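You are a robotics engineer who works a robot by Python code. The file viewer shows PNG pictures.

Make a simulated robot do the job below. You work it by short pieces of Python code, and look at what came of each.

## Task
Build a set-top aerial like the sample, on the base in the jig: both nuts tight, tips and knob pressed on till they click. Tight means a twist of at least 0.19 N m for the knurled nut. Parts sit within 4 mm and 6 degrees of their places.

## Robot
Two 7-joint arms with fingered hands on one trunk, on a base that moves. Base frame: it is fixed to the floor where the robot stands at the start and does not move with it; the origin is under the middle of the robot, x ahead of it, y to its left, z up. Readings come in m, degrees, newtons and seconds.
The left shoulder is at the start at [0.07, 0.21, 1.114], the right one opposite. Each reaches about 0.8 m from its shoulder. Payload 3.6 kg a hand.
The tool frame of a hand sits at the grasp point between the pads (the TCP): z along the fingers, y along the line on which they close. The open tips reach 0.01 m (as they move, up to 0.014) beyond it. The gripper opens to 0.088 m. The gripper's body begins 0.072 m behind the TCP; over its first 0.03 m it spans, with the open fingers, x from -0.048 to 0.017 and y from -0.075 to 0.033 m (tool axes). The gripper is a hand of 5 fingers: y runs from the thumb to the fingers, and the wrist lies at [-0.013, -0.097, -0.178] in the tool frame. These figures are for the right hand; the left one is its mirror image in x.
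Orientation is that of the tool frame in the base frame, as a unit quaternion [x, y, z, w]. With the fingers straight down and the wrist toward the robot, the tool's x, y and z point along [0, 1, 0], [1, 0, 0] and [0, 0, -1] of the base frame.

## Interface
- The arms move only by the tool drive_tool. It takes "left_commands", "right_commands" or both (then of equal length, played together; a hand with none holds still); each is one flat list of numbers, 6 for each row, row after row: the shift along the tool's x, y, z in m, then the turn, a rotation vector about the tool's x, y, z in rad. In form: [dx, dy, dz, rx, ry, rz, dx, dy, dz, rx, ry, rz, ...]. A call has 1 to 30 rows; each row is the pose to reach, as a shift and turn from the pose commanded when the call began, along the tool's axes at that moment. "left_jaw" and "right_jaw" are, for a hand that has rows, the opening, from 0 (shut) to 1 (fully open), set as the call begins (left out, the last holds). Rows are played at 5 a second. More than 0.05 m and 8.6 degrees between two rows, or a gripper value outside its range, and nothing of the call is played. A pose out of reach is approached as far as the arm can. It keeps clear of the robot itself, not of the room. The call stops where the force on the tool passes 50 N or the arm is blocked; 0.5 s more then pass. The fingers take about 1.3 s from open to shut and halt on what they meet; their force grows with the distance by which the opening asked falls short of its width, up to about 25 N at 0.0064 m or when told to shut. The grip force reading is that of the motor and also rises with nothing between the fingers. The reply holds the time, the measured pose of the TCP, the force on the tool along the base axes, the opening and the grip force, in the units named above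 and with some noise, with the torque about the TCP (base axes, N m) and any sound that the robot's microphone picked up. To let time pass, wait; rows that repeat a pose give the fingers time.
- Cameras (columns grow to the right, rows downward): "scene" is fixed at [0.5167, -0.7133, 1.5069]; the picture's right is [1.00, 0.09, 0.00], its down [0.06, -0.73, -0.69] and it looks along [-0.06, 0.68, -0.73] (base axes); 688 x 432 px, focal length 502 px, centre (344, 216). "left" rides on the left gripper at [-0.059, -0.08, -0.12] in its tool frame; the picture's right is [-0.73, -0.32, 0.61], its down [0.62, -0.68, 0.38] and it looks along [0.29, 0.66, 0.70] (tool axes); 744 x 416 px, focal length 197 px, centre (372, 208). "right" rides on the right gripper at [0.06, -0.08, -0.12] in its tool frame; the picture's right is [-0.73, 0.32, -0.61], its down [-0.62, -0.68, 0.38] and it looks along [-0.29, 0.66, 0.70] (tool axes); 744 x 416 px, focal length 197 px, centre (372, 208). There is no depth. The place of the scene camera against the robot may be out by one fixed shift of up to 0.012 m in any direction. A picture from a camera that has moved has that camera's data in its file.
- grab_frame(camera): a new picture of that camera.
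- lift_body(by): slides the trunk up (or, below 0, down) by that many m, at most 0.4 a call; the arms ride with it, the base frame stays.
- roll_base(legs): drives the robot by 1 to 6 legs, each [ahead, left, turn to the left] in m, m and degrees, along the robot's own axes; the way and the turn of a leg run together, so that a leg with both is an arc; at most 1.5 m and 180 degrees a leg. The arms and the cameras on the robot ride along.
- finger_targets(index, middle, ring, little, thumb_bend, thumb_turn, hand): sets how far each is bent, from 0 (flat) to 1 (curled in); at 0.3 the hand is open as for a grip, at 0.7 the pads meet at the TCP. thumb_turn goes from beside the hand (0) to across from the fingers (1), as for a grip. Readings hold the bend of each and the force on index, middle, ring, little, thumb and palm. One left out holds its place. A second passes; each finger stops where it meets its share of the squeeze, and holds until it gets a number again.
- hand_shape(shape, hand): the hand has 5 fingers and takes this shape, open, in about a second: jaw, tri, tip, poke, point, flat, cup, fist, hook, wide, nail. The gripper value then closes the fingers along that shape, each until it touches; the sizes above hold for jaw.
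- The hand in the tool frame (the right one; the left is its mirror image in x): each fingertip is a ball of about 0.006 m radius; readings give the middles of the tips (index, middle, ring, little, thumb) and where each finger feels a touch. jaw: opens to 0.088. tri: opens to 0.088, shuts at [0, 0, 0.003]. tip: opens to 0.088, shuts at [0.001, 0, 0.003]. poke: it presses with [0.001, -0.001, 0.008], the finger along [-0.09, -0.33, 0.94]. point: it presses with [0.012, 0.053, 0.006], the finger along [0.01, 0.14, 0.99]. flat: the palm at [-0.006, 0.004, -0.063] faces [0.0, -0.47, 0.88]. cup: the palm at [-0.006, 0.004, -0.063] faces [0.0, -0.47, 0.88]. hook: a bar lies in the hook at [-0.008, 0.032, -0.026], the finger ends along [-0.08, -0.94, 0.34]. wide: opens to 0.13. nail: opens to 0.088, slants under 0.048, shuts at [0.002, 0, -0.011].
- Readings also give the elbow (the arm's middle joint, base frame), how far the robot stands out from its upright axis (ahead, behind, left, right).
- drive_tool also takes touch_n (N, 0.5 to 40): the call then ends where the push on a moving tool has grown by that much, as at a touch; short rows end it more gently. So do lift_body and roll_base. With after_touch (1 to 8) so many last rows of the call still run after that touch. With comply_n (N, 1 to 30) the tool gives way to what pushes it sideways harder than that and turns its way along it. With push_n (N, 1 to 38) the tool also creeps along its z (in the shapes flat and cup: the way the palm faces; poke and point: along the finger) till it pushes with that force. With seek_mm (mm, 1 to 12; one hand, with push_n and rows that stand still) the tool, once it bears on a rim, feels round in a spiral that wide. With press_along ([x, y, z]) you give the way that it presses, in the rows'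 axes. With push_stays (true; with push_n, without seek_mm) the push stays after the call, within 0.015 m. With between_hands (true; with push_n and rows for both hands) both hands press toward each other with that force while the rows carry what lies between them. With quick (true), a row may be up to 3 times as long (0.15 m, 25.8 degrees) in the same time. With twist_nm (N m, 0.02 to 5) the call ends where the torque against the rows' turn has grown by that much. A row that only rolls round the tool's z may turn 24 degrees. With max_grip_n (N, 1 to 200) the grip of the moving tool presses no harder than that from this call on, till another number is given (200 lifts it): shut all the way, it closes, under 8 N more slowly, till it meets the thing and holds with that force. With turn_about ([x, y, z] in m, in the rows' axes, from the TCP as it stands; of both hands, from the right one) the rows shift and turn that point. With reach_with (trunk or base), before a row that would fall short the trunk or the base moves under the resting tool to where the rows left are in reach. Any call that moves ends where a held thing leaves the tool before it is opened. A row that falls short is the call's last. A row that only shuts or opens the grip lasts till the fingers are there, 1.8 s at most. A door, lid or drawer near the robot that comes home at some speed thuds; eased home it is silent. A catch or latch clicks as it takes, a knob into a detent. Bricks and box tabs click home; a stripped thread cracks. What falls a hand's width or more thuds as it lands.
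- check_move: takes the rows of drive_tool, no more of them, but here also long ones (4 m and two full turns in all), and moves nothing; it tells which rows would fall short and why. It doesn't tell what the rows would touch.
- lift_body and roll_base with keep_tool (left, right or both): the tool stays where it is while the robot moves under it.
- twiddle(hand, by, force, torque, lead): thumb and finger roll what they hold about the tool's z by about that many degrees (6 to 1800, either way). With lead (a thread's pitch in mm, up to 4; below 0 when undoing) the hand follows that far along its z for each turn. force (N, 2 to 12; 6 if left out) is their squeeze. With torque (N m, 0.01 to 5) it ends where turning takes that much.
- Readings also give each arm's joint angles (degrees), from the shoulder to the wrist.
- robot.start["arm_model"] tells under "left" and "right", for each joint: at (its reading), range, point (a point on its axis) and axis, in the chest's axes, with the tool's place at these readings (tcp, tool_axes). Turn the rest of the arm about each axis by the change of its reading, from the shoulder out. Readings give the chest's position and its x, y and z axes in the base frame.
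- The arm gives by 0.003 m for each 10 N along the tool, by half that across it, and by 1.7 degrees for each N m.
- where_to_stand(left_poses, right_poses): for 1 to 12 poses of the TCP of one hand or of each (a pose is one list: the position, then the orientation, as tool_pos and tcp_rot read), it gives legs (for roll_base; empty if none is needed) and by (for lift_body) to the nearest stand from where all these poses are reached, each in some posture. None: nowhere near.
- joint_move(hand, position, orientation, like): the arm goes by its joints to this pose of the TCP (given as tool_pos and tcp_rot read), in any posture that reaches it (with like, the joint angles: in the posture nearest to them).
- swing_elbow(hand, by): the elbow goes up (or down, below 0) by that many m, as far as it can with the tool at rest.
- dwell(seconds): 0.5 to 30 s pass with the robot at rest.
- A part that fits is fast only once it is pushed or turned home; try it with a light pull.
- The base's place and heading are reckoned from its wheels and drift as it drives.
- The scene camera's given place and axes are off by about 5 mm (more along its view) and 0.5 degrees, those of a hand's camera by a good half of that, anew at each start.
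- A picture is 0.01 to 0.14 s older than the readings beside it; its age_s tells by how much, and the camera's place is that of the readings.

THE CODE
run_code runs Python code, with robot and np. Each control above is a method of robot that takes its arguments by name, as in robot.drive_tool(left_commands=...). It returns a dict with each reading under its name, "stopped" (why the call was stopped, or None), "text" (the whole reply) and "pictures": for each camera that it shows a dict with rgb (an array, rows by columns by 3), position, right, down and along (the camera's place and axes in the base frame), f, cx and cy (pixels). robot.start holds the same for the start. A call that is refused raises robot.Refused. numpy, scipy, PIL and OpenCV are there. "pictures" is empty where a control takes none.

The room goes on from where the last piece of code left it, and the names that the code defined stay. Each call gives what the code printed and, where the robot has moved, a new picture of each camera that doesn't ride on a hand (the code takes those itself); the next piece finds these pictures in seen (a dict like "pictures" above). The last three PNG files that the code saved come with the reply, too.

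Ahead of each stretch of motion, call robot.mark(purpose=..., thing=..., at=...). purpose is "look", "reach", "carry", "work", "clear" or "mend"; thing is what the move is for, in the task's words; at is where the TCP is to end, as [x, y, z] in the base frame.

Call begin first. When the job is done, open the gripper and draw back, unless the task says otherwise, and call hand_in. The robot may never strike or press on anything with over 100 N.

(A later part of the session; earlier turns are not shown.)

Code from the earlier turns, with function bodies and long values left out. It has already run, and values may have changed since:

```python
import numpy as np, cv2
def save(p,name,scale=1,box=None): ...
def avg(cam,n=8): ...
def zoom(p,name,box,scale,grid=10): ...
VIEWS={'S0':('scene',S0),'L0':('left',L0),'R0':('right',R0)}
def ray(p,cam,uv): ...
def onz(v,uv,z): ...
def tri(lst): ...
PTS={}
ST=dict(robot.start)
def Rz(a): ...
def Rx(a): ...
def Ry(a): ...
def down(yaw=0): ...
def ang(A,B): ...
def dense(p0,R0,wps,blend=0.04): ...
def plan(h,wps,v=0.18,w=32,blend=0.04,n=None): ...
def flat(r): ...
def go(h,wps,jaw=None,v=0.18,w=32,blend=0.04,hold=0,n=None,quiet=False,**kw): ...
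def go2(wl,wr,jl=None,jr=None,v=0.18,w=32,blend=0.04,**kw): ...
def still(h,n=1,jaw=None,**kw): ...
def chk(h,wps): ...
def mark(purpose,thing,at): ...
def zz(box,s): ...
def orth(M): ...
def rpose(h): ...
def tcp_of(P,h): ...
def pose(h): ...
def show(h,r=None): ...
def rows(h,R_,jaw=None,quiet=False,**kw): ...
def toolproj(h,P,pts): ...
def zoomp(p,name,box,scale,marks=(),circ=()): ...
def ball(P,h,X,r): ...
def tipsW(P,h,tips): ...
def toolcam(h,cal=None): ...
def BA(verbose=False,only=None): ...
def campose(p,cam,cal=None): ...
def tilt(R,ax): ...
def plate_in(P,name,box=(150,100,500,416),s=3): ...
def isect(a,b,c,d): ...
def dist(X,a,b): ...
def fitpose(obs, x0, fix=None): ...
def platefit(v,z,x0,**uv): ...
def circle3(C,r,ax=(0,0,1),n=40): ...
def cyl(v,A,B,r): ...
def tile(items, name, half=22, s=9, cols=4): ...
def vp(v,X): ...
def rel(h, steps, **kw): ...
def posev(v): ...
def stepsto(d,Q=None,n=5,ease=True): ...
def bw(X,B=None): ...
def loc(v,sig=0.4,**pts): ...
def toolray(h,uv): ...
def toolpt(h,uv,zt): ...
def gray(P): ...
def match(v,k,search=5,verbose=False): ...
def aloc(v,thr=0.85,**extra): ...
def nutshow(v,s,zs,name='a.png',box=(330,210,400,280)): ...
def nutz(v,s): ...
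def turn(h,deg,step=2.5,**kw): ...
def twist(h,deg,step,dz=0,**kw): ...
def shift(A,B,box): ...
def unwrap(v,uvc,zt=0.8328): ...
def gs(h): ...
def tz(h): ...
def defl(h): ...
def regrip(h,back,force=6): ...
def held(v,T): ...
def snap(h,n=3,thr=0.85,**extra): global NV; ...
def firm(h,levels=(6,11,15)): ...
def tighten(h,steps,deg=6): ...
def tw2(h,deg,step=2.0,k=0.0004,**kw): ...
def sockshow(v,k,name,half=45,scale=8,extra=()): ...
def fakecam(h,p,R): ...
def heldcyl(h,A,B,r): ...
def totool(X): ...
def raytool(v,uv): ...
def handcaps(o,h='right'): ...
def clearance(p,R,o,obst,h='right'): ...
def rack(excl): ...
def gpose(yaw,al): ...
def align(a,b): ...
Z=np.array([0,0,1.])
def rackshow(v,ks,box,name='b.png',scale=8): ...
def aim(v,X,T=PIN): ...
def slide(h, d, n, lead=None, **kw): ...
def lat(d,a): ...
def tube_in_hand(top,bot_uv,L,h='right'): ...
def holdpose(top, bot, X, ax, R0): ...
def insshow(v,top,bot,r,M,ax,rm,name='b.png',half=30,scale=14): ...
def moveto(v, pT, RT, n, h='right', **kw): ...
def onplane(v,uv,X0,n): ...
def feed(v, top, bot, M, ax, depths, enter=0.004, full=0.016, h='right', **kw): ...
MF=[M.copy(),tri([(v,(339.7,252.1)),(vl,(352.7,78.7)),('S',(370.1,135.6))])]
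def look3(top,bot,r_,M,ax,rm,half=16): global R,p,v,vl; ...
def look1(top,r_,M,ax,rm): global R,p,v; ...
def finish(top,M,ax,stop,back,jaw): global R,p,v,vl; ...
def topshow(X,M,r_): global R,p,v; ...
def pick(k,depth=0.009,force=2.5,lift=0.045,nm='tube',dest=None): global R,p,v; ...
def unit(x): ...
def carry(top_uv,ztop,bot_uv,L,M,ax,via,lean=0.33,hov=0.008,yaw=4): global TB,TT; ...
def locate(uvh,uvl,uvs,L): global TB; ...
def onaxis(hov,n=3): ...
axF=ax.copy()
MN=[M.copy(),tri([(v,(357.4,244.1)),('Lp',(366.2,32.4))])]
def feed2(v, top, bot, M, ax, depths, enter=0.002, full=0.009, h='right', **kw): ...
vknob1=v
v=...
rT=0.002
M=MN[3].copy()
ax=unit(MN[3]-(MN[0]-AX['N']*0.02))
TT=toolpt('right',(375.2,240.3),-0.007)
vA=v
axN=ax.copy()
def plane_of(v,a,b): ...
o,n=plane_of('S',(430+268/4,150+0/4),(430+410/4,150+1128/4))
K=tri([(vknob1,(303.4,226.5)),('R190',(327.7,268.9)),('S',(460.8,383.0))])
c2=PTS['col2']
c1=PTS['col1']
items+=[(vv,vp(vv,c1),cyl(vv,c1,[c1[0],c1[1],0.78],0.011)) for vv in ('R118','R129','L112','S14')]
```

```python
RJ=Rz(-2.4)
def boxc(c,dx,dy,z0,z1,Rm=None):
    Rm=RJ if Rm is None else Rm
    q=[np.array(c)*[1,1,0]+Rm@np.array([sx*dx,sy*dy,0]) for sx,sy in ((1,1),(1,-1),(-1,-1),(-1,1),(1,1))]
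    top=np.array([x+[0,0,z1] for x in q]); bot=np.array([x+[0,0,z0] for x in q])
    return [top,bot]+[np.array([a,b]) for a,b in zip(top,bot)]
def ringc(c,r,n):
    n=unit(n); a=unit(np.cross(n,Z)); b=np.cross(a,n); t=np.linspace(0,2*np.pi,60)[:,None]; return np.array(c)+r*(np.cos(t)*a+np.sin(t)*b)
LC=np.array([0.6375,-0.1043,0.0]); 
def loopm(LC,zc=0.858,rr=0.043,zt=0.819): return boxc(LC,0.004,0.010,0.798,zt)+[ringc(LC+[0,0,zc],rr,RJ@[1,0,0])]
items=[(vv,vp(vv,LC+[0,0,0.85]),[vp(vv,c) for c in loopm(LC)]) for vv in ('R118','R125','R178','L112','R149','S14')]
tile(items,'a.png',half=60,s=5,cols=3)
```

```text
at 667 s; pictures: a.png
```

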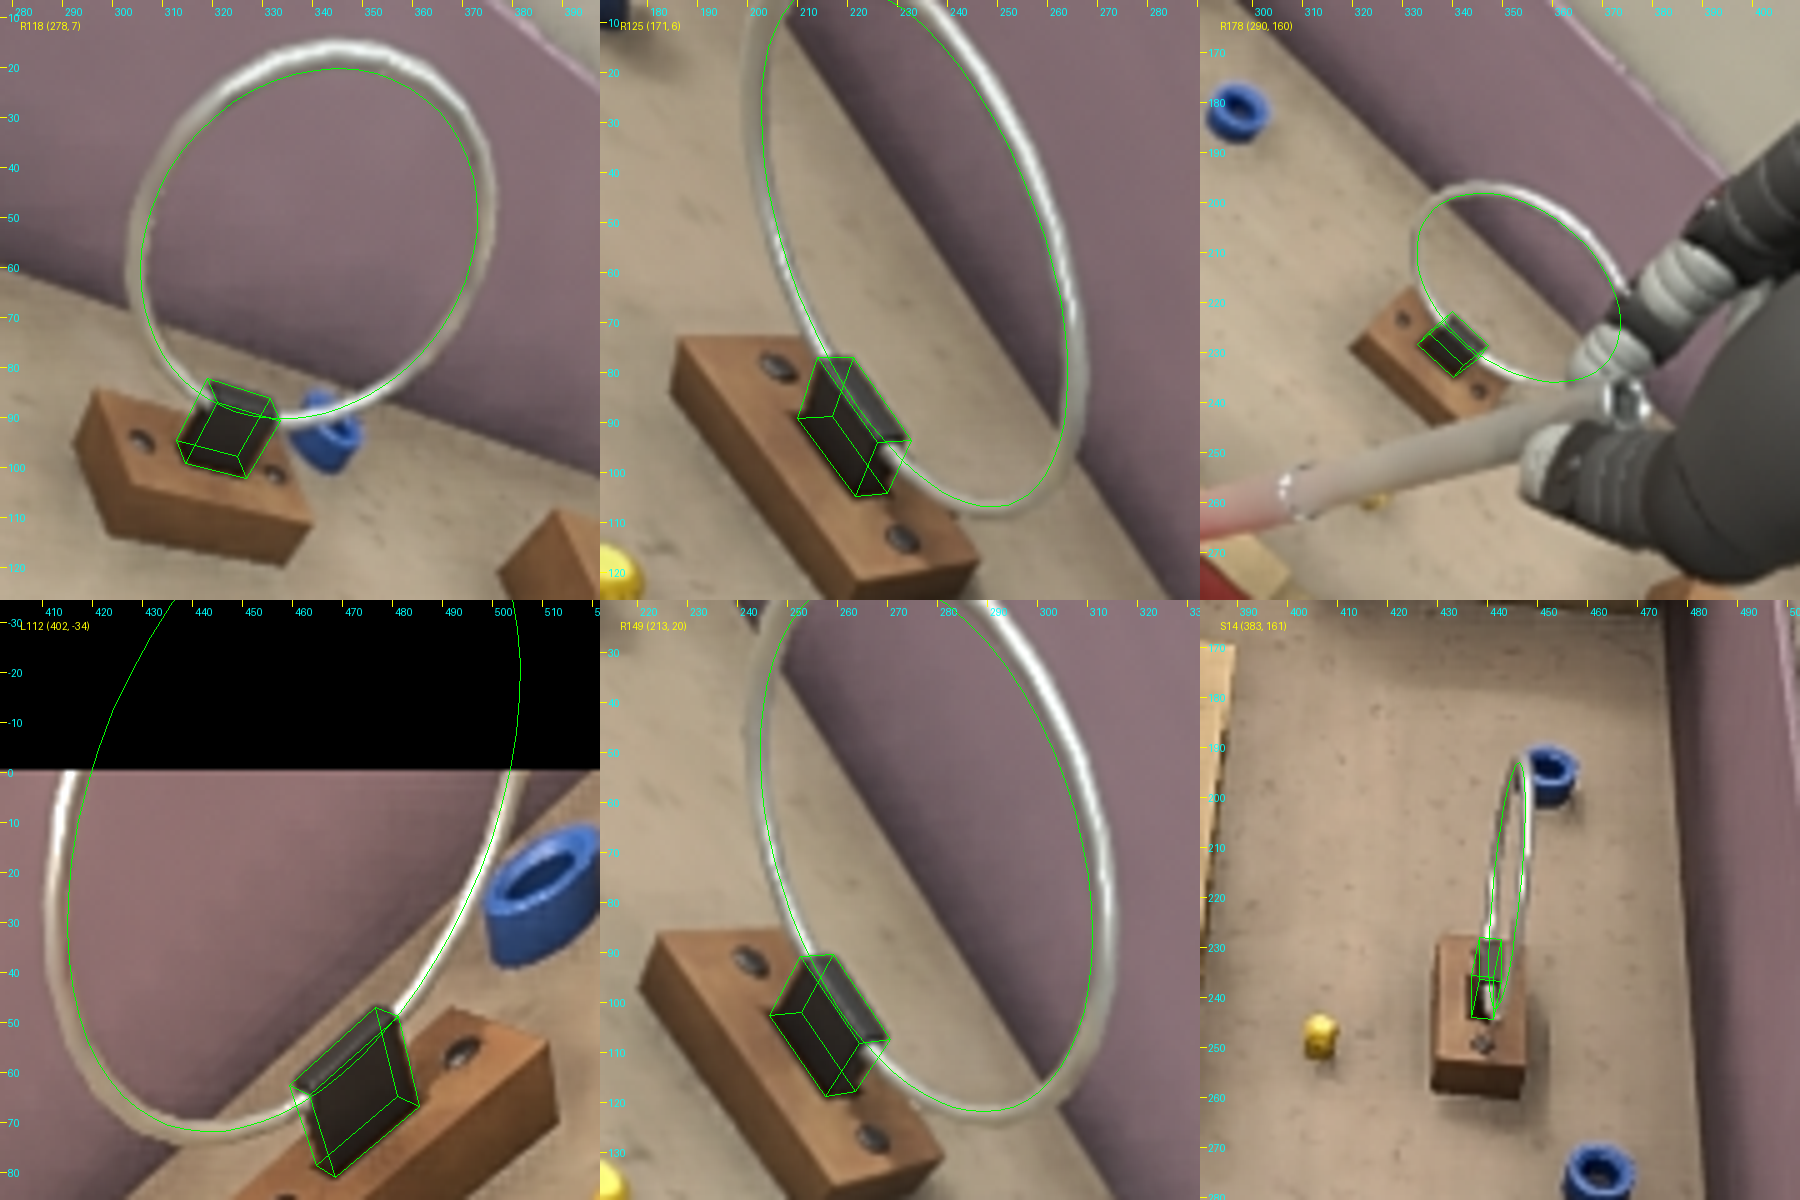

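```python
def sd_seg(X,A,B,r):
    A=np.array(A);B=np.array(B); t=np.clip((X-A)@(B-A)/((B-A)@(B-A)),0,1); return np.linalg.norm(X-(A+t[:,None]*(B-A)),axis=1)-r
def sd_box(X,c,hs):
    q=np.abs((X-np.array(c))@RJ)-np.array(hs); return np.linalg.norm(np.maximum(q,0),axis=1)+np.minimum(q.max(1),0)
def sd_ring(X,c,r=0.045,w=0.002):
    q=(X-np.array(c))@RJ; return np.hypot(np.hypot(q[:,1],q[:,2])-r,q[:,0])-w
def rodsd(X,MM):
    return np.minimum.reduce([sd_seg(X,MM[0]-(MM[1]-MM[0])*0.5,MM[0]-(MM[1]-MM[0])*0.1,0.011),sd_seg(X,MM[0],MM[1],0.006),sd_seg(X,MM[1],MM[3],0.0045),sd_seg(X,MM[3],MM[4],0.002)])
CBk=np.array([0.4835,-0.0285,0.81]); SLOT=np.array([0.4668,-0.0276,0.836])
OB={'wall':lambda X:(0.730+0.04*(X[:,1]+0.13))-X[:,0],
    'ring':lambda X:sd_ring(X,[0.6375,-0.1043,0.860]),
    'holder':lambda X:sd_box(X,[0.6375,-0.1043,0.789],[0.015,0.033,0.009]),
    'rack':lambda X:sd_box(X,[0.588,-0.3325,0.797],[0.046,0.091,0.017]),
    'ped':lambda X:sd_box(X,[0.655,0.27,0.82],[0.078,0.13,0.04]),
    'sbase':lambda X:sd_box(X,[0.655,0.27,0.87],[0.07,0.12,0.03]),
    'srod':lambda X:sd_seg(X,[0.69,0.232,0.90],[0.688,0.2,1.058],0.011),
    'rodF':lambda X:rodsd(X,MF),'rodN':lambda X:rodsd(X,MN),
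    'brk':lambda X:sd_box(X,CBk,[0.028,0.1,0.009]),'slot':lambda X:sd_box(X,SLOT-[0,0,0.01],[0.0085,0.015,0.01]),
    'nutF':lambda X:sd_seg(X,[0.4872,0.0564,0.82],[0.4872,0.0564,0.824],0.0145),'nutN':lambda X:sd_seg(X,[0.4798,-0.113,0.82],[0.4798,-0.113,0.824],0.0145)}
def clr(p,R,o,h='right',skip=(),table=True,n=2):
    X,r,nm=handcaps(o,h); X=p+X@R.T; res=[]
    for k,f in OB.items():
        if k in skip: continue
        d=f(X)-r; i=np.argmin(d); res.append((float(round(d[i]*1000)),k,nm[i]))
    if table:
        m=np.array([a not in('idx','th') for a in nm]); d=X[m,2]-r[m]-0.78; res.append((float(round(d.min()*1000)),'table',''))
    return sorted(res)[:n]
def gposeh(h,yaw,al): return down(yaw)@Ry(-al if h=='right' else al)
def at(X,R): return np.array(X)-R@np.array([0,0,0.003])
c1=np.array([0.6698,0.0271,0.792]); c2=np.array([0.676,-0.1735,0.792])
for nm,c,h,yaws in (('col2',c2,'right',(0,15,30)),('col1',c1,'right',(-30,-15,0,15)),('col1',c1,'left',(-15,0,15))):
    for al in (0,-15,-30):
        print(nm,h,al,[(yw,clr(at(c-[0,0,.005],gposeh(h,yw,al)),gposeh(h,yw,al),0.032,h,n=1)[0]) for yw in yaws])
for yw in (-45,-60,-70,75):
    print('knob',yw,[(al,clr(at(K-[0,0,.006],gpose(yw,al)),gpose(yw,al),0.035,n=1)[0],clr(at([0.4197,-0.0253,0.819],gpose(min(yw,-45),al)),gpose(min(yw,-45),al),0.03,n=1)[0]) for al in (0,8,15)])
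for k,MM,a_ in (('N',MN,axN),('F',MF,axF)):
    for al in (-20,-30,-40):
        for yw in (0,15):
            Rk=align(Z,a_)@gpose(yw,al); print(k,al,yw,[clr(at(MM[0]+a_*s_,Rk),Rk,0.028,n=2) for s_ in (0.008,)],clr(at(MM[0]+a_*0.03,Rk),Rk,0.022,n=1))
```

```text
col2 right 0 [(0, (2.0, 'ring', 'thenar')), (15, (11.0, 'ring', 'thenar')), (30, (6.0, 'wall', 'palm'))]
col2 right -15 [(0, (12.0, 'wall', 'idx')), (15, (6.0, 'wall', 'palm')), (30, (-5.0, 'wall', 'palm'))]
col2 right -30 [(0, (12.0, 'wall', 'idx')), (15, (1.0, 'wall', 'palm')), (30, (-14.0, 'wall', 'palm'))]
col1 right 0 [(-30, (0.0, 'sbase', 'cam')), (-15, (14.0, 'sbase', 'cam')), (0, (25.0, 'table', '')), (15, (25.0, 'table', ''))]
col1 right -15 [(-30, (16.0, 'ring', 'palm')), (-15, (16.0, 'ring', 'palm')), (0, (11.0, 'ring', 'palm')), (15, (2.0, 'ring', 'palm'))]
col1 right -30 [(-30, (1.0, 'ring', 'palm')), (-15, (-4.0, 'ring', 'palm')), (0, (-14.0, 'ring', 'palm')), (15, (-20.0, 'ring', 'palm'))]
col1 left 0 [(-15, (25.0, 'table', '')), (0, (25.0, 'table', '')), (15, (9.0, 'ring', 'cam'))]
col1 left -15 [(-15, (22.0, 'table', '')), (0, (22.0, 'table', '')), (15, (22.0, 'table', ''))]
col1 left -30 [(-15, (-5.0, 'sbase', 'palm')), (0, (12.0, 'sbase', 'palm')), (15, (14.0, 'table', ''))]
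knob -45 [(0, (-5.0, 'rack', 'th'), (8.0, 'slot', 'idx')), (8, (-3.0, 'rack', 'th'), (5.0, 'slot', 'idx')), (15, (-1.0, 'rack', 'th'), (3.0, 'slot', 'idx'))]
knob -60 [(0, (2.0, 'rack', 'th'), (14.0, 'slot', 'idx')), (8, (4.0, 'rack', 'th'), (11.0, 'slot', 'idx')), (15, (-2.0, 'wall', 'cam'), (8.0, 'slot', 'idx'))]
knob -70 [(0, (2.0, 'rack', 'ring'), (19.0, 'brk', 'idx')), (8, (-10.0, 'wall', 'cam'), (16.0, 'slot', 'idx')), (15, (-23.0, 'wall', 'cam'), (13.0, 'slot', 'idx'))]
knob 75 [(0, (7.0, 'rack', 'th'), (8.0, 'slot', 'idx')), (8, (3.0, 'rack', 'th'), (5.0, 'slot', 'idx')), (15, (0.0, 'rack', 'th'), (3.0, 'slot', 'idx'))]
N -20 0 [[(4.0, 'rodN', 'palm2'), (31.0, 'slot', 'th')]] [(2.0, 'rodN', 'th')]
N -20 15 [[(4.0, 'rodN', 'palm2'), (34.0, 'nutN', 'th')]] [(2.0, 'rodN', 'th')]
N -30 0 [[(5.0, 'rodN', 'th'), (31.0, 'slot', 'th')]] [(2.0, 'rodN', 'th')]
N -30 15 [[(5.0, 'rodN', 'th'), (34.0, 'nutN', 'th')]] [(2.0, 'rodN', 'th')]
N -40 0 [[(5.0, 'rodN', 'th'), (23.0, 'nutN', 'lit')]] [(2.0, 'rodN', 'th')]
N -40 15 [[(5.0, 'rodN', 'th'), (30.0, 'nutN', 'lit')]] [(2.0, 'rodN', 'th')]
F -20 0 [[(3.0, 'rodF', 'palm2'), (30.0, 'slot', 'th')]] [(2.0, 'rodF', 'th')]
F -20 15 [[(4.0, 'rodF', 'palm2'), (28.0, 'slot', 'th')]] [(2.0, 'rodF', 'th')]
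F -30 0 [[(5.0, 'rodF', 'th'), (15.0, 'rodN', 'palm')]] [(2.0, 'rodF', 'th')]
F -30 15 [[(5.0, 'rodF', 'th'), (12.0, 'rodN', 'palm')]] [(2.0, 'rodF', 'th')]
F -40 0 [[(0.0, 'rodN', 'palm'), (5.0, 'rodF', 'th')]] [(2.0, 'rodF', 'th')]
F -40 15 [[(-5.0, 'rodN', 'palm'), (5.0, 'rodF', 'th')]] [(2.0, 'rodF', 'th')]
at 667 s; pictures: none, as the robot has not moved
```

```python
def pathclr(h,wps,o,blend=0.04,skip=(),start=None):
    p0,R0=pose(h) if start is None else start; X,Q=dense(p0,R0,wps,blend); out=[]
    for i in range(0,len(X),8): out.append(clr(X[i],Q[i].as_matrix(),o,h,skip,n=1)[0]+(i,))
    out.sort(); seen_={}
    for x in out: seen_.setdefault(x[1],x)
    print(list(seen_.values())[:4])
GC=gpose(2,-25)
wp=[(np.array([0.59,-0.19,0.99]),gpose(4,-15)),(np.array([0.668,-0.188,0.90]),GC),(np.array([0.674,-0.175,0.822]),GC)]
pathclr('right',wp,0.032); r=chk('right',wp+[(at(c2-[0,0,.005],GC),GC)])
```

```text
[(14.0, 'wall', 'idx', 576), (25.0, 'rodN', 'th', 16), (79.0, 'ring', 'idx', 248)]
right every row is in reach
right fingertips at the last pose, as now bent (base frame): [[0.699, -0.172, 0.786], [0.675, -0.197, 0.822], [0.673, -0.214, 0.823], [0.672, -0.225, 0.823], [0.654, -0.174, 0.787]]
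at 667 s; pictures: scene
```

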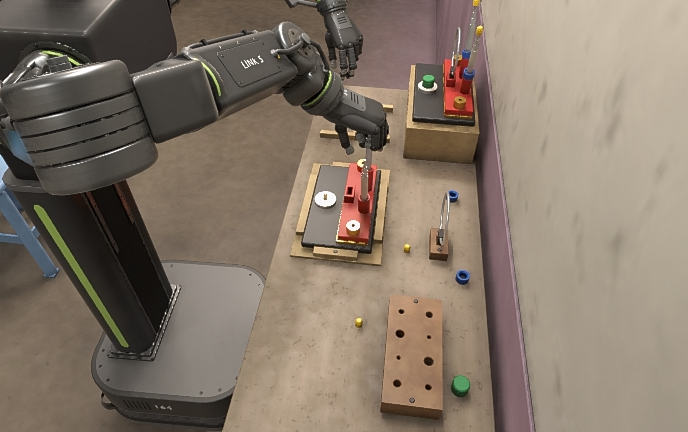

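```python
mark('reach','blue collar',c2-[0,0,0.003])
r=go('right',wp,v=0.18)
v=snap('right'); p,R=posev(v); save(VIEWS[v][1],'a.png',2)
def cylshow(v,c,r_,z0,name='b.png',half=35,scale=11):
    u=vp(v,c); box=(int(u[0]-half),int(u[1]-half),int(u[0]+half),int(u[1]+half))
    zoomp(VIEWS[v][1],name,box,scale,[u],cyl(v,c,[c[0],c[1],z0],r_)); print('box',box,scale)
cylshow(v,c2,0.011,0.78); print(aim(v,c2-[0,0,0.005]))
```

```text
right t 670.7 p [ 0.6741 -0.1738  0.8206] rd-p [ 0.9 -0.5  1. ] yaw,rx,ry [ 1.99 24.88  0.76] F [-0.2, 0.1, -1.3] T [0.01, 0.04, 0.0] open 0.0303 grip 0.1 [0.0, 0.0, 0.1, 0.0, 0.1, 0.0] q [88.7, 36.6, -115.5, 68.2, 101.4, -21.5, 34.7]
  > right joints allow a turn about the tool's z of: [90.0, 0.0]
{'lscr': 0.86}
loc R195 dv [1.1 0.6 0.2] [-0.01  0.03 -0.02] res [0.1 0.1] tcp [ 0.6743 -0.1751  0.8204]
box (324, 221, 394, 291) 11
[-0.0123  0.0007  0.0279]
at 671 s; pictures: scene, a.png, b.png
```

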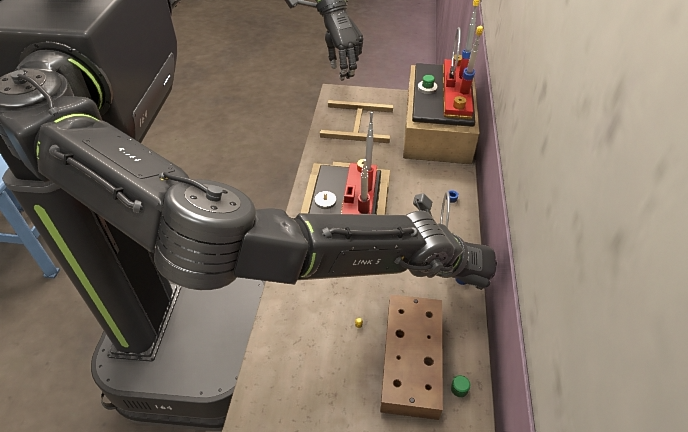

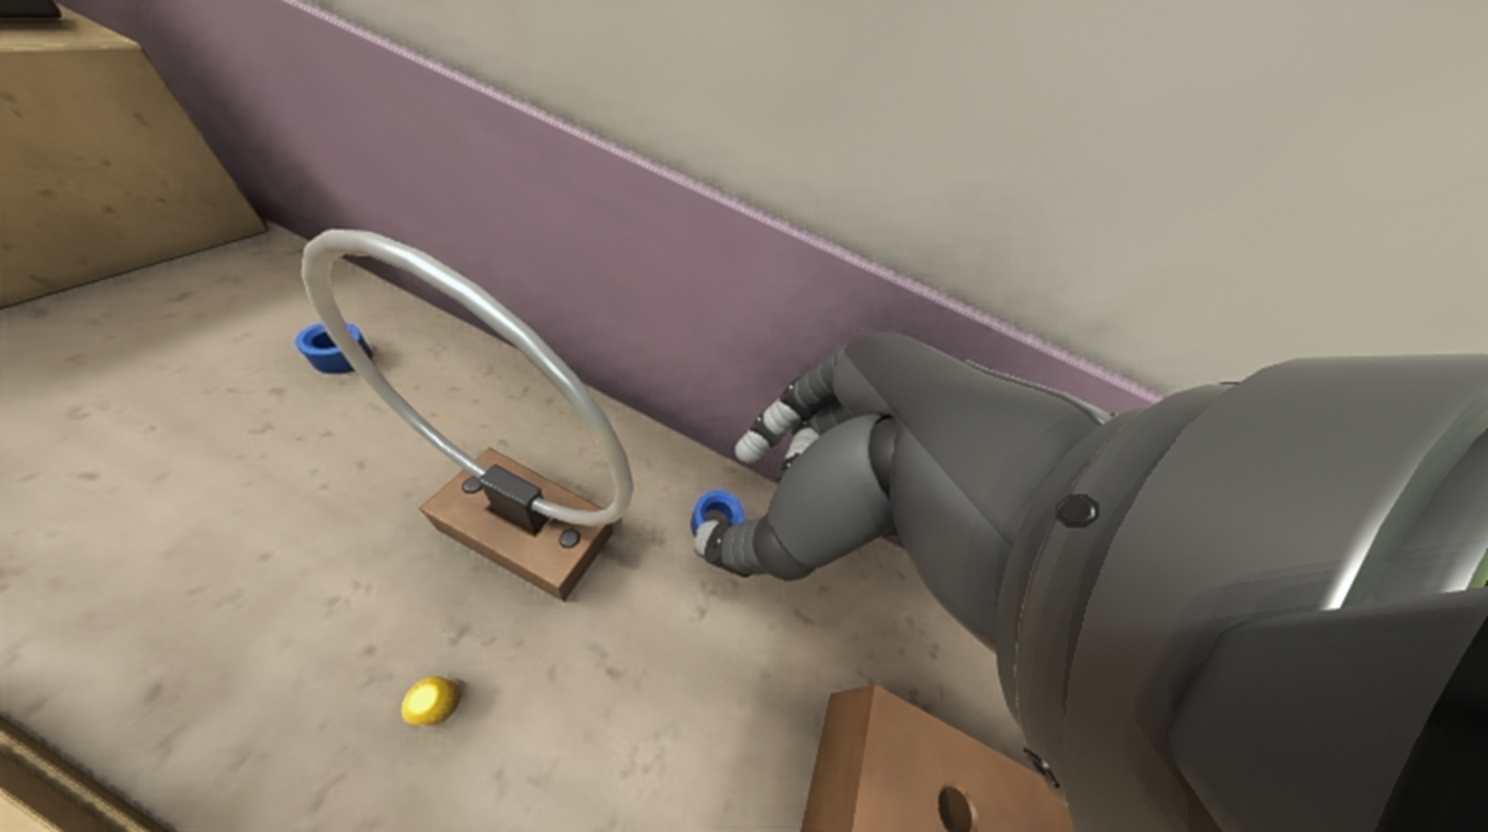

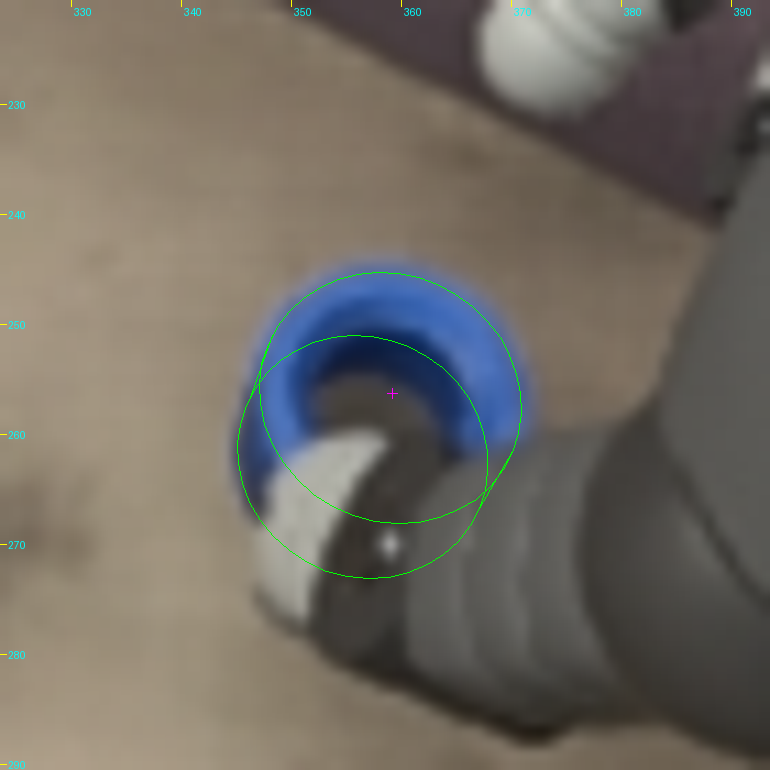

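```python
c2=onz(v,(359.6,256.2),0.792); print(c2); PIN=np.array([-0.0003,0.0008,0.003])
X=c2-[0,0,0.0047]; d=aim(v,X); up=R.T@Z
r=slide('right',d,6,lat(d,up),touch_n=3)
v=snap('right'); p,R=posev(v); e=aim(v,X); print('resid',np.round(e*1000,1)); gs('right')
cylshow(v,c2,0.0115,0.78)
```

```text
[ 0.6765 -0.1732  0.792 ]
right t 672.6 p [ 0.6759 -0.173   0.7911] rd-p [0.4 0.2 1.3] yaw,rx,ry [ 2.05 24.92  0.82] F [-1.1, -0.1, 0.6] T [0.0, 0.02, 0.01] open 0.0303 grip 0.0 [0.0, 0.1, 0.1, 0.0, 0.0, 0.0] q [83.9, 34.8, -113.3, 64.0, 102.4, -20.0, 31.2]
  > right joints allow a turn about the tool's z of: [0.0, 0.0]
{}
resid [-1.6 -0.4  0.3]
t 672.6 F [-1.1, -0.1, 0.6] mean [-0.26, 0.28, 0.17] T [0.0, 0.02, 0.01] open 0.0303 grip 0.0 [0.0, 0.1, 0.1, 0.0, 0.0, 0.0] [[0.0, 0.0224, 0.0039], [-0.0074, -0.0033, -0.0402], [0.0011, -0.022, 0.003]] [[0.0011, 0.0026, 0.003], None, None, None, [0.0004, -0.0011, 0.003]]
box (333, 208, 403, 278) 11
at 673 s; pictures: scene, b.png
```

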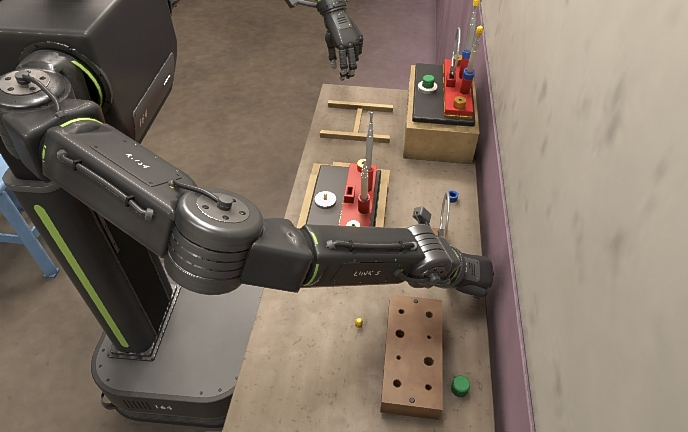

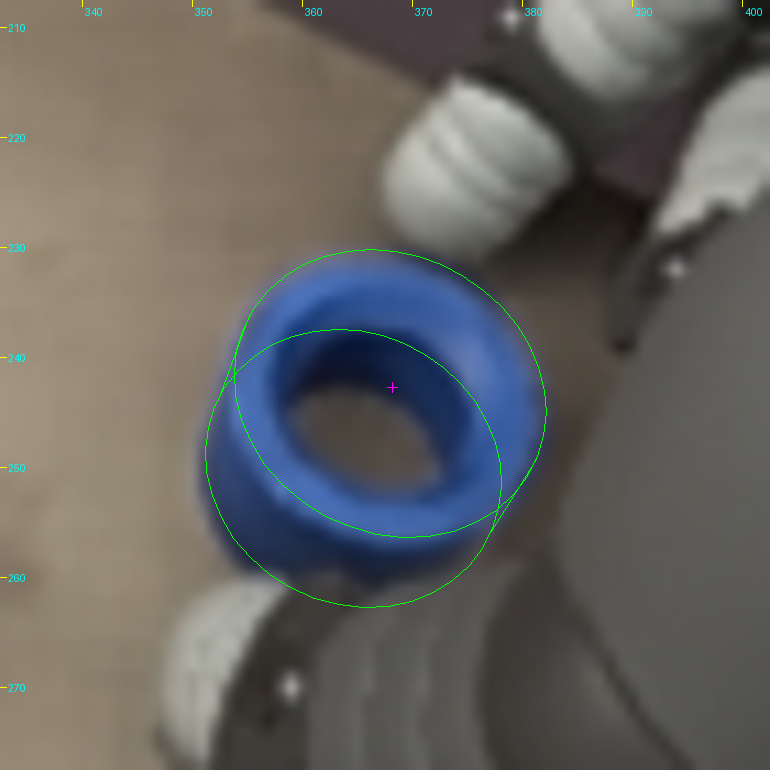

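```python
c2=onz(v,(367.9,243.5),0.792); e=aim(v,c2-[0,0,0.0047]); print(e)
ST.pop('right_touch',None)
r=rows('right',[list(e)+[0,0,0]]*5,jaw=0,max_grip_n=3,quiet=True); gs('right')
v=snap('right'); p,R=posev(v); cylshow(v,c2,0.0115,0.78,'a.png',scale=9)
ff=ST['right_finger forces']
if ff[0]>1.5 and ff[4]>1.5:
    mark('carry','blue collar',MN[0]+axN*0.012)
    r=slide('right',R.T@np.array([-0.003,-0.003,0.03]),4); gs('right')
    v=snap('right'); p,R=posev(v); zoom(VIEWS[v][1],'b.png',(333,208,403,278),11)
```

```text
[-0.0011 -0.0009  0.0005]
t 674.1 F [-0.3, 0.4, 1.3] mean [-0.04, 0.18, 1.21] T [0.01, 0.05, -0.02] open 0.0152 grip 3.1 [3.4, 0.0, 0.1, 0.0, 4.3, 0.1] [[-0.0003, 0.0144, 0.0045], [-0.0069, -0.0031, -0.0437], [0.0, -0.0166, 0.0033]] [[0.0, 0.0114, 0.0037], None, None, None, [-0.0004, -0.013, 0.0037]]
{}
box (332, 206, 402, 276) 9
right t 675.6 p [ 0.6727 -0.177   0.8183] rd-p [0.9 0.7 2.3] yaw,rx,ry [ 2.02 24.98  0.71] F [-1.1, 0.0, 0.6] T [-0.01, 0.01, 0.01] open 0.0152 grip 2.6 [3.4, 0.0, 0.1, 0.1, 3.4, 0.0] q [88.9, 36.8, -116.1, 68.4, 102.0, -21.0, 34.4]
  > right joints allow a turn about the tool's z of: [0.0, 0.0]
t 675.6 F [-1.1, 0.0, 0.6] mean [-0.04, 0.18, 1.21] T [-0.01, 0.01, 0.01] open 0.0152 grip 2.6 [3.4, 0.0, 0.1, 0.1, 3.4, 0.0] [[-0.0003, 0.0144, 0.0045], [-0.0069, -0.0031, -0.0437], [0.0003, -0.0154, 0.0022]] [[-0.0004, 0.01, 0.0034], None, None, None, [0.0007, -0.011, 0.0034]]
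{}
at 676 s; pictures: scene, a.png, b.png
```

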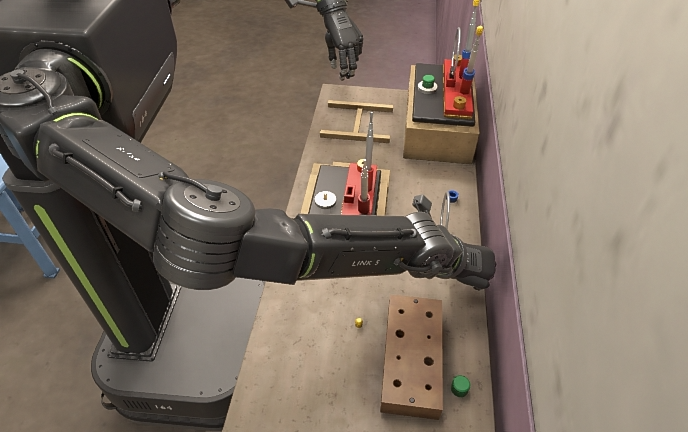

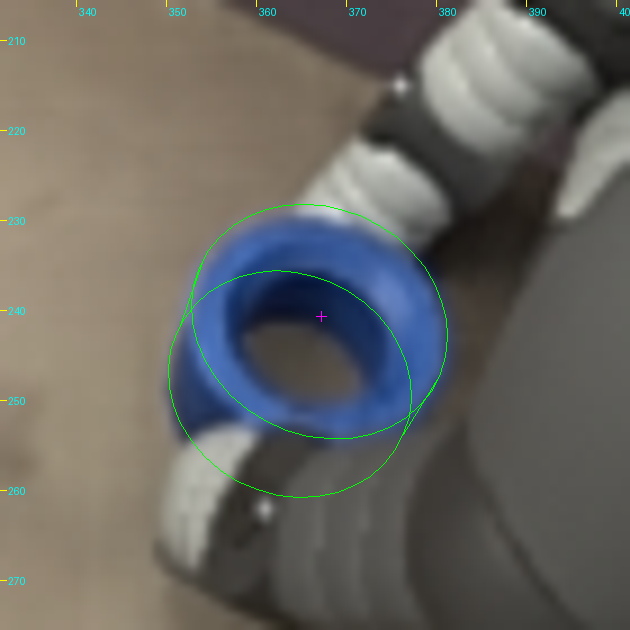

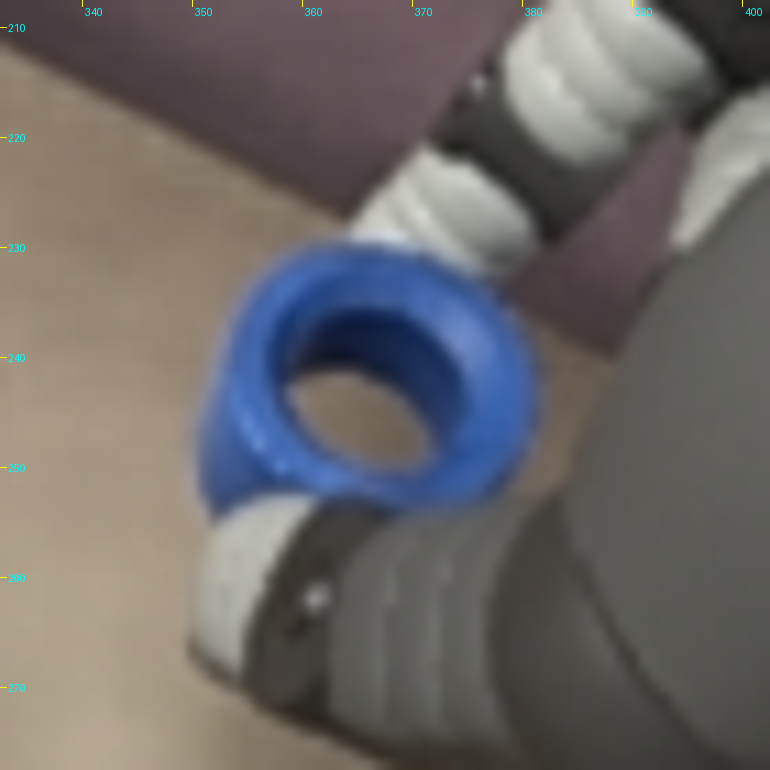

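```python
def toolplane(uv,P0,u,h='right'):
    o,d=toolray(h,uv); return o+d*((P0-o)@u)/(d@u)
u=R.T@Z; CT=toolplane((367.6,241.8),np.array([0,0,0.003])+u*0.0055,u); CBt=CT-u*0.012; print(u,CT,CBt)
ax=axN; MM=MN
for yw in (2,10):
    pT,RT=holdpose(CT,CBt,MM[4]+ax*0.010,ax,align(Z,ax)@gpose(yw,-25))
    wp=[(np.array([0.66,-0.195,0.91]),GC),(np.array([0.56,-0.17,1.02]),align(Z,unit(Z+ax))@gpose(yw,-25)),(pT+ax*0.02,RT),(pT,RT)]
    pathclr('right',wp,0.022); r=chk('right',wp+[(pT-ax*0.06,RT),(pT-ax*0.124,RT)])
```

```text
[ 0.4224  0.0025 -0.9064] [ 0.002   0.0002 -0.0021] [-0.003   0.0002  0.0088]
[(13.0, 'rodN', 'th', 792), (17.0, 'wall', 'idx', 0), (64.0, 'ring', 'idx', 272)]
right every row is in reach
right fingertips at the last pose, as now bent (base frame): [[0.509, -0.069, 0.867], [0.493, -0.105, 0.9], [0.491, -0.12, 0.897], [0.491, -0.13, 0.896], [0.479, -0.071, 0.867]]
[(13.0, 'rodN', 'th', 792), (17.0, 'wall', 'idx', 0), (61.0, 'ring', 'idx', 264)]
right every row is in reach
right fingertips at the last pose, as now bent (base frame): [[0.509, -0.067, 0.867], [0.496, -0.105, 0.9], [0.497, -0.12, 0.897], [0.498, -0.13, 0.896], [0.479, -0.073, 0.867]]
at 676 s; pictures: scene
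```

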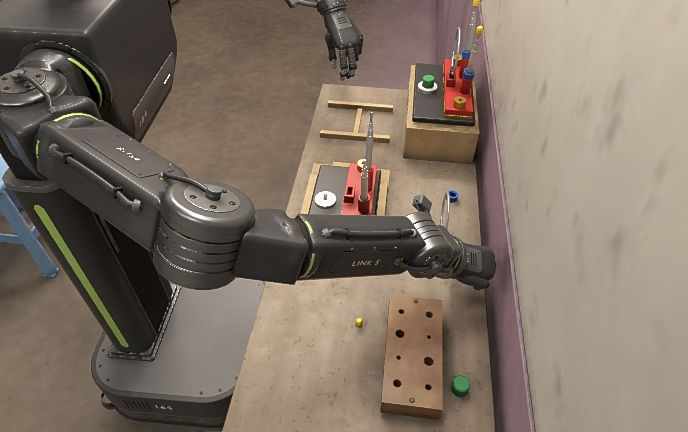

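```python
yw=6
pT,RT=holdpose(CT,CBt,MM[4]+ax*0.010,ax,align(Z,ax)@gpose(yw,-25))
wp=[(np.array([0.66,-0.195,0.91]),GC),(np.array([0.56,-0.17,1.02]),align(Z,unit(Z+ax))@gpose(yw,-25)),(pT+ax*0.02,RT),(pT,RT)]
r=go('right',wp,v=0.17); gs('right')
def colshow(MM,ax):
    global v,p,R
    v=snap('right',4); p,R=posev(v); WB=p+R@CBt; print('bottom',np.round(lat(WB-MM[4],ax)*1000,1),round((WB-MM[4])@ax*1000,1),'axis',np.round(R@unit(CT-CBt),3))
    rod=lambda vv:cyl(vv,MM[4],MM[3],0.002)+cyl(vv,MM[3],MM[2],0.0034)+cyl(vv,MM[1],MM[0],0.006)
    zoomp(VIEWS[v][1],'b.png',(320,210,400,300),10,[],heldcyl('right',CT,CBt,0.0115)+rod(v))
    VIEWS['S']=('scene',avg('scene',4)); c=vp('S',WB); zoomp(VIEWS['S'][1],'a.png',(int(c[0]-30),int(c[1]-25),int(c[0]+30),int(c[1]+35)),11,[],cyl('S',p+R@CT,WB,0.0115)+rod('S'))
colshow(MM,ax)
```

```text
right t 678.7 p [ 0.4911 -0.0989  0.9902] rd-p [0.8 1.  2.3] yaw,rx,ry [ 7.62 37.35  2.65] F [-0.3, 0.7, 0.3] T [-0.04, -0.01, 0.01] open 0.0152 grip 2.7 [3.5, 0.1, 0.0, 0.0, 3.4, 0.1] q [114.5, 59.9, -117.3, 124.1, 69.9, -30.2, 84.2]
  > right joints allow a turn about the tool's z of: [130.0, -10.0]
t 678.7 F [-0.3, 0.7, 0.3] mean [-0.04, 0.18, 1.21] T [-0.04, -0.01, 0.01] open 0.0152 grip 2.7 [3.5, 0.1, 0.0, 0.0, 3.4, 0.1] [[-0.0003, 0.0144, 0.0045], [-0.0069, -0.0031, -0.0437], [0.0003, -0.0154, 0.0022]] [[0.0002, 0.0109, 0.0028], None, None, None, [0.0, -0.0116, 0.0032]]
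{'scrN': 0.96, 'scrF': 0.88, 'lscr2': 0.88}
loc R199 dv [ 1.1 -0.4  0.2] [ 0.03  0.05 -0.04] res [ 0.1 -0.2 -0.   0.2  0.3 -0.1] tcp [ 0.4921 -0.0998  0.9905]
bottom [-2.2 -0.9 -0.2] 11.9 axis [-0.009 -0.216  0.976]
at 679 s; pictures: scene, b.png, a.png
```

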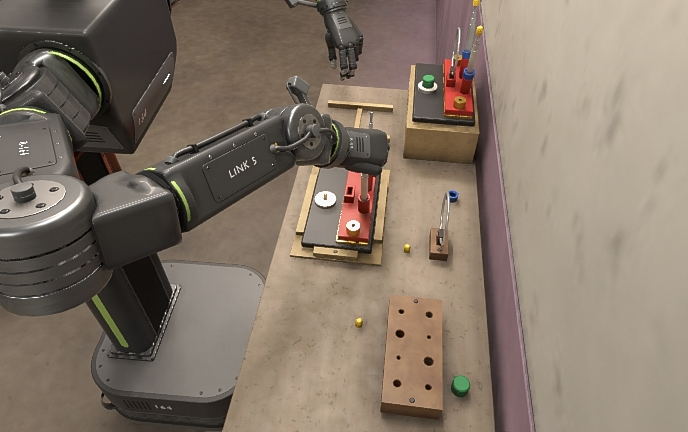

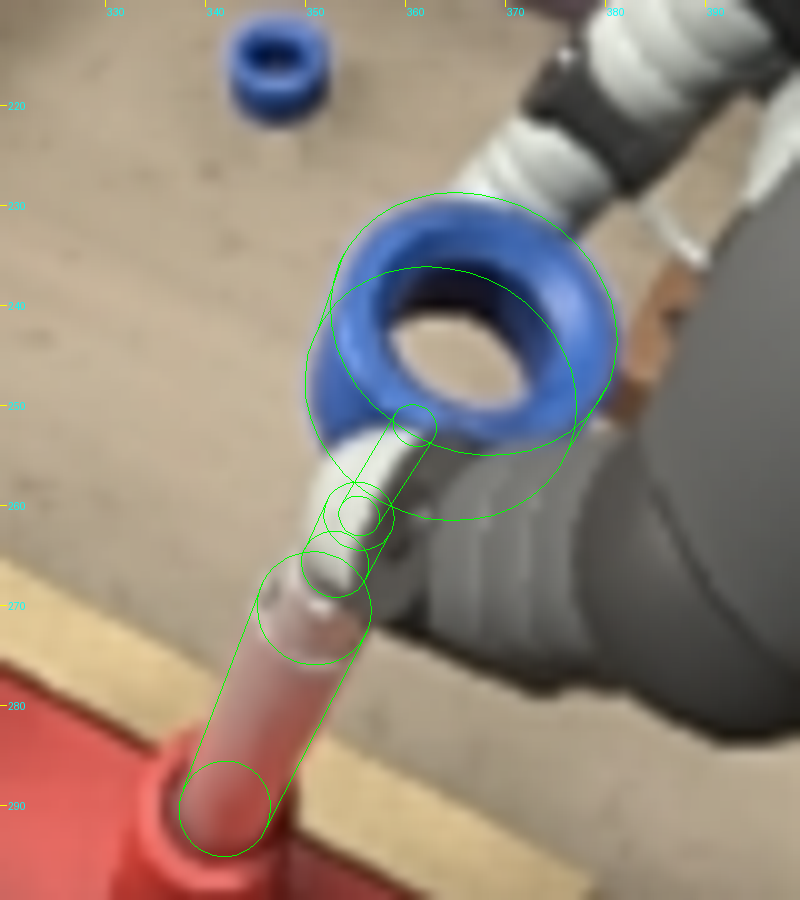

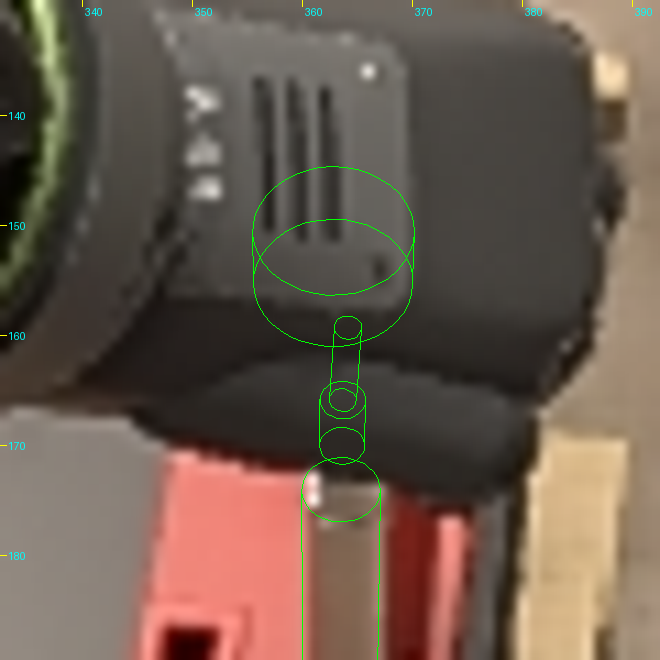

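```python
WB=p+R@CBt; d=R.T@(MM[2]+ax*0.003-WB)
r=slide('right',d,6,lat(d,R.T@ax),touch_n=2.5); gs('right'); colshow(MM,ax)
```

```text
right t 680.9 p [ 0.4951 -0.089   0.9511] rd-p [-1.   1.1  1.6] yaw,rx,ry [ 7.57 37.41  2.45] F [-0.2, 0.2, 0.2] T [0.02, -0.02, -0.02] open 0.0152 grip 3.1 [3.4, 0.0, 0.0, 0.0, 3.4, 0.0] q [108.2, 57.4, -117.5, 123.3, 57.6, -28.2, 92.9]
  > right joints allow a turn about the tool's z of: [140.0, -130.0]
t 680.9 F [-0.2, 0.2, 0.2] mean [-0.04, 0.18, 1.21] T [0.02, -0.02, -0.02] open 0.0152 grip 3.1 [3.4, 0.0, 0.0, 0.0, 3.4, 0.0] [[-0.0003, 0.0144, 0.0045], [-0.0069, -0.0031, -0.0437], [0.0003, -0.0154, 0.0022]] [[0.0, 0.0117, 0.0038], None, None, None, [-0.0003, -0.0112, 0.0024]]
{'scrN': 0.95, 'scrF': 0.87}
loc R200 dv [ 0.1  0.2 -0.3] [-0.02 -0.03 -0.03] res [ 0.1 -0.1 -0.1  0.1] tcp [ 0.4947 -0.0892  0.9511]
bottom [-0.   0.8  0.2] -28.8 axis [-0.011 -0.218  0.976]
at 681 s; pictures: scene, b.png, a.png
```

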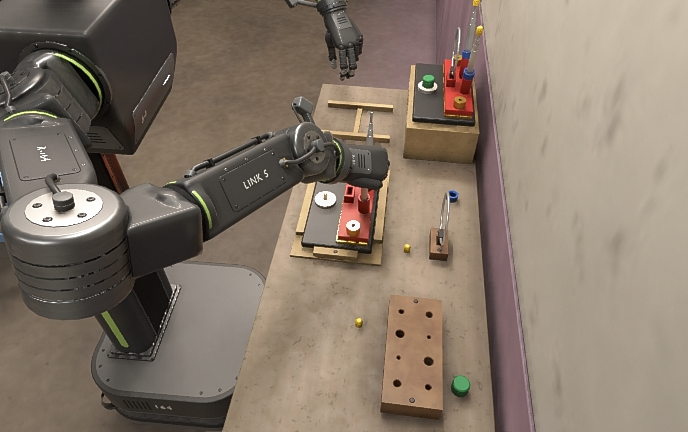

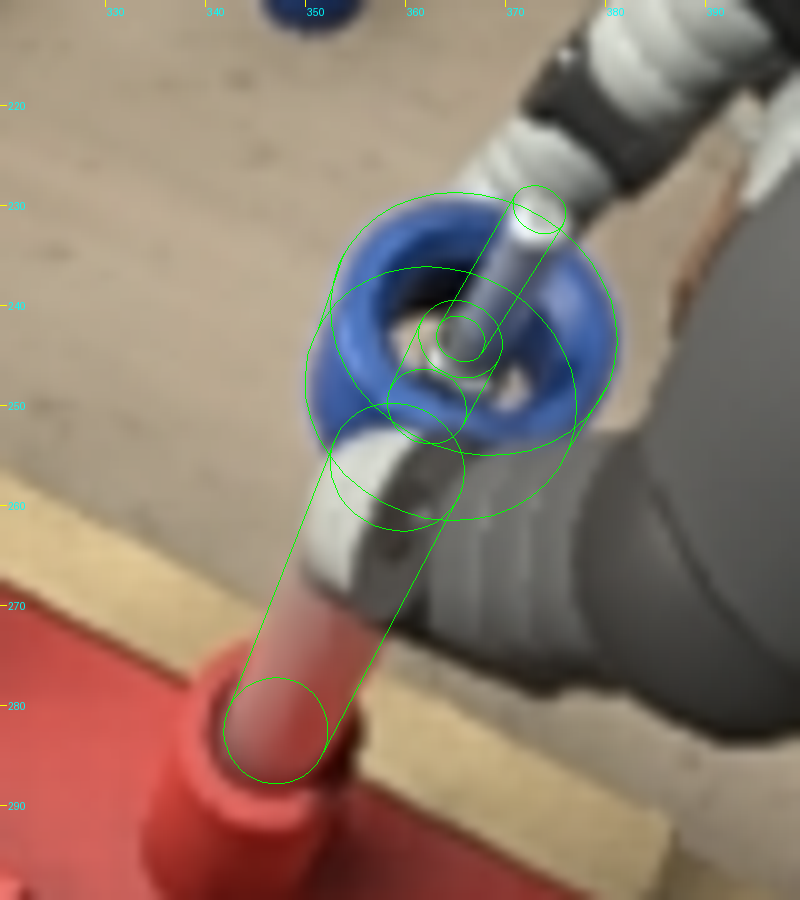

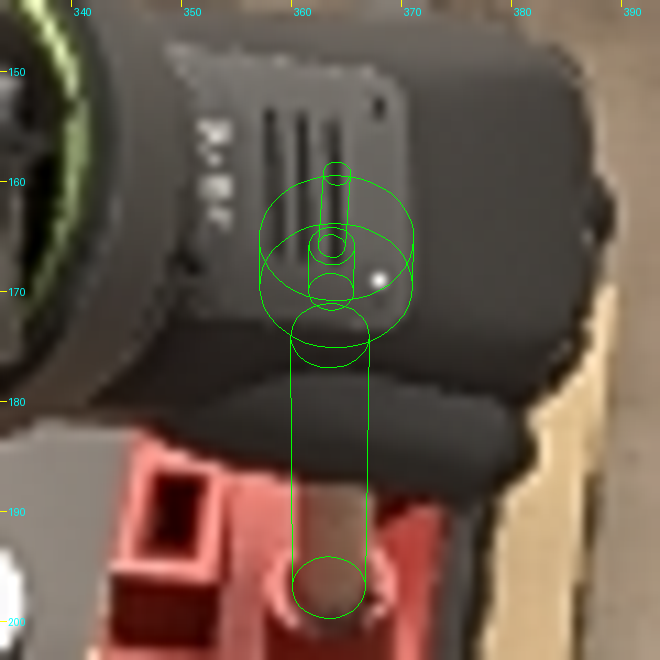

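```python
WB=p+R@CBt; d=R.T@(MM[1]-ax*0.012-WB-np.array([0.0003,0.0003,0]))
r=slide('right',d,6,lat(d,R.T@ax),touch_n=2.5); gs('right'); colshow(MM,ax)
```

```text
right t 682.8 p [ 0.4933 -0.0821  0.9253] rd-p [ 0.3 -1.1  0.7] yaw,rx,ry [ 7.75 37.26  2.71] F [0.4, 1.2, 0.3] T [-0.04, 0.0, -0.01] open 0.0152 grip 3.0 [3.4, 0.0, 0.0, 0.0, 3.4, 0.0] q [102.1, 56.5, -115.5, 122.8, 49.8, -28.3, 97.5]
  > right joints allow a turn about the tool's z of: [150.0, -130.0]
t 682.8 F [0.4, 1.2, 0.3] mean [-0.04, 0.18, 1.21] T [-0.04, 0.0, -0.01] open 0.0152 grip 3.0 [3.4, 0.0, 0.0, 0.0, 3.4, 0.0] [[-0.0003, 0.0144, 0.0045], [-0.0069, -0.0031, -0.0437], [0.0003, -0.0154, 0.0022]] [[-0.0006, 0.0105, 0.0034], None, None, None, [-0.0001, -0.0111, 0.0031]]
{'scrN': 0.96, 'scrF': 0.86}
loc R201 dv [ 0.6 -0.   0.1] [0.   0.04 0.  ] res [ 0.   0.1  0.1 -0.1] tcp [ 0.4937 -0.0827  0.9253]
bottom [-1.3  1.4  0.3] -55.5 axis [-0.009 -0.215  0.977]
at 683 s; pictures: scene, b.png, a.png
```

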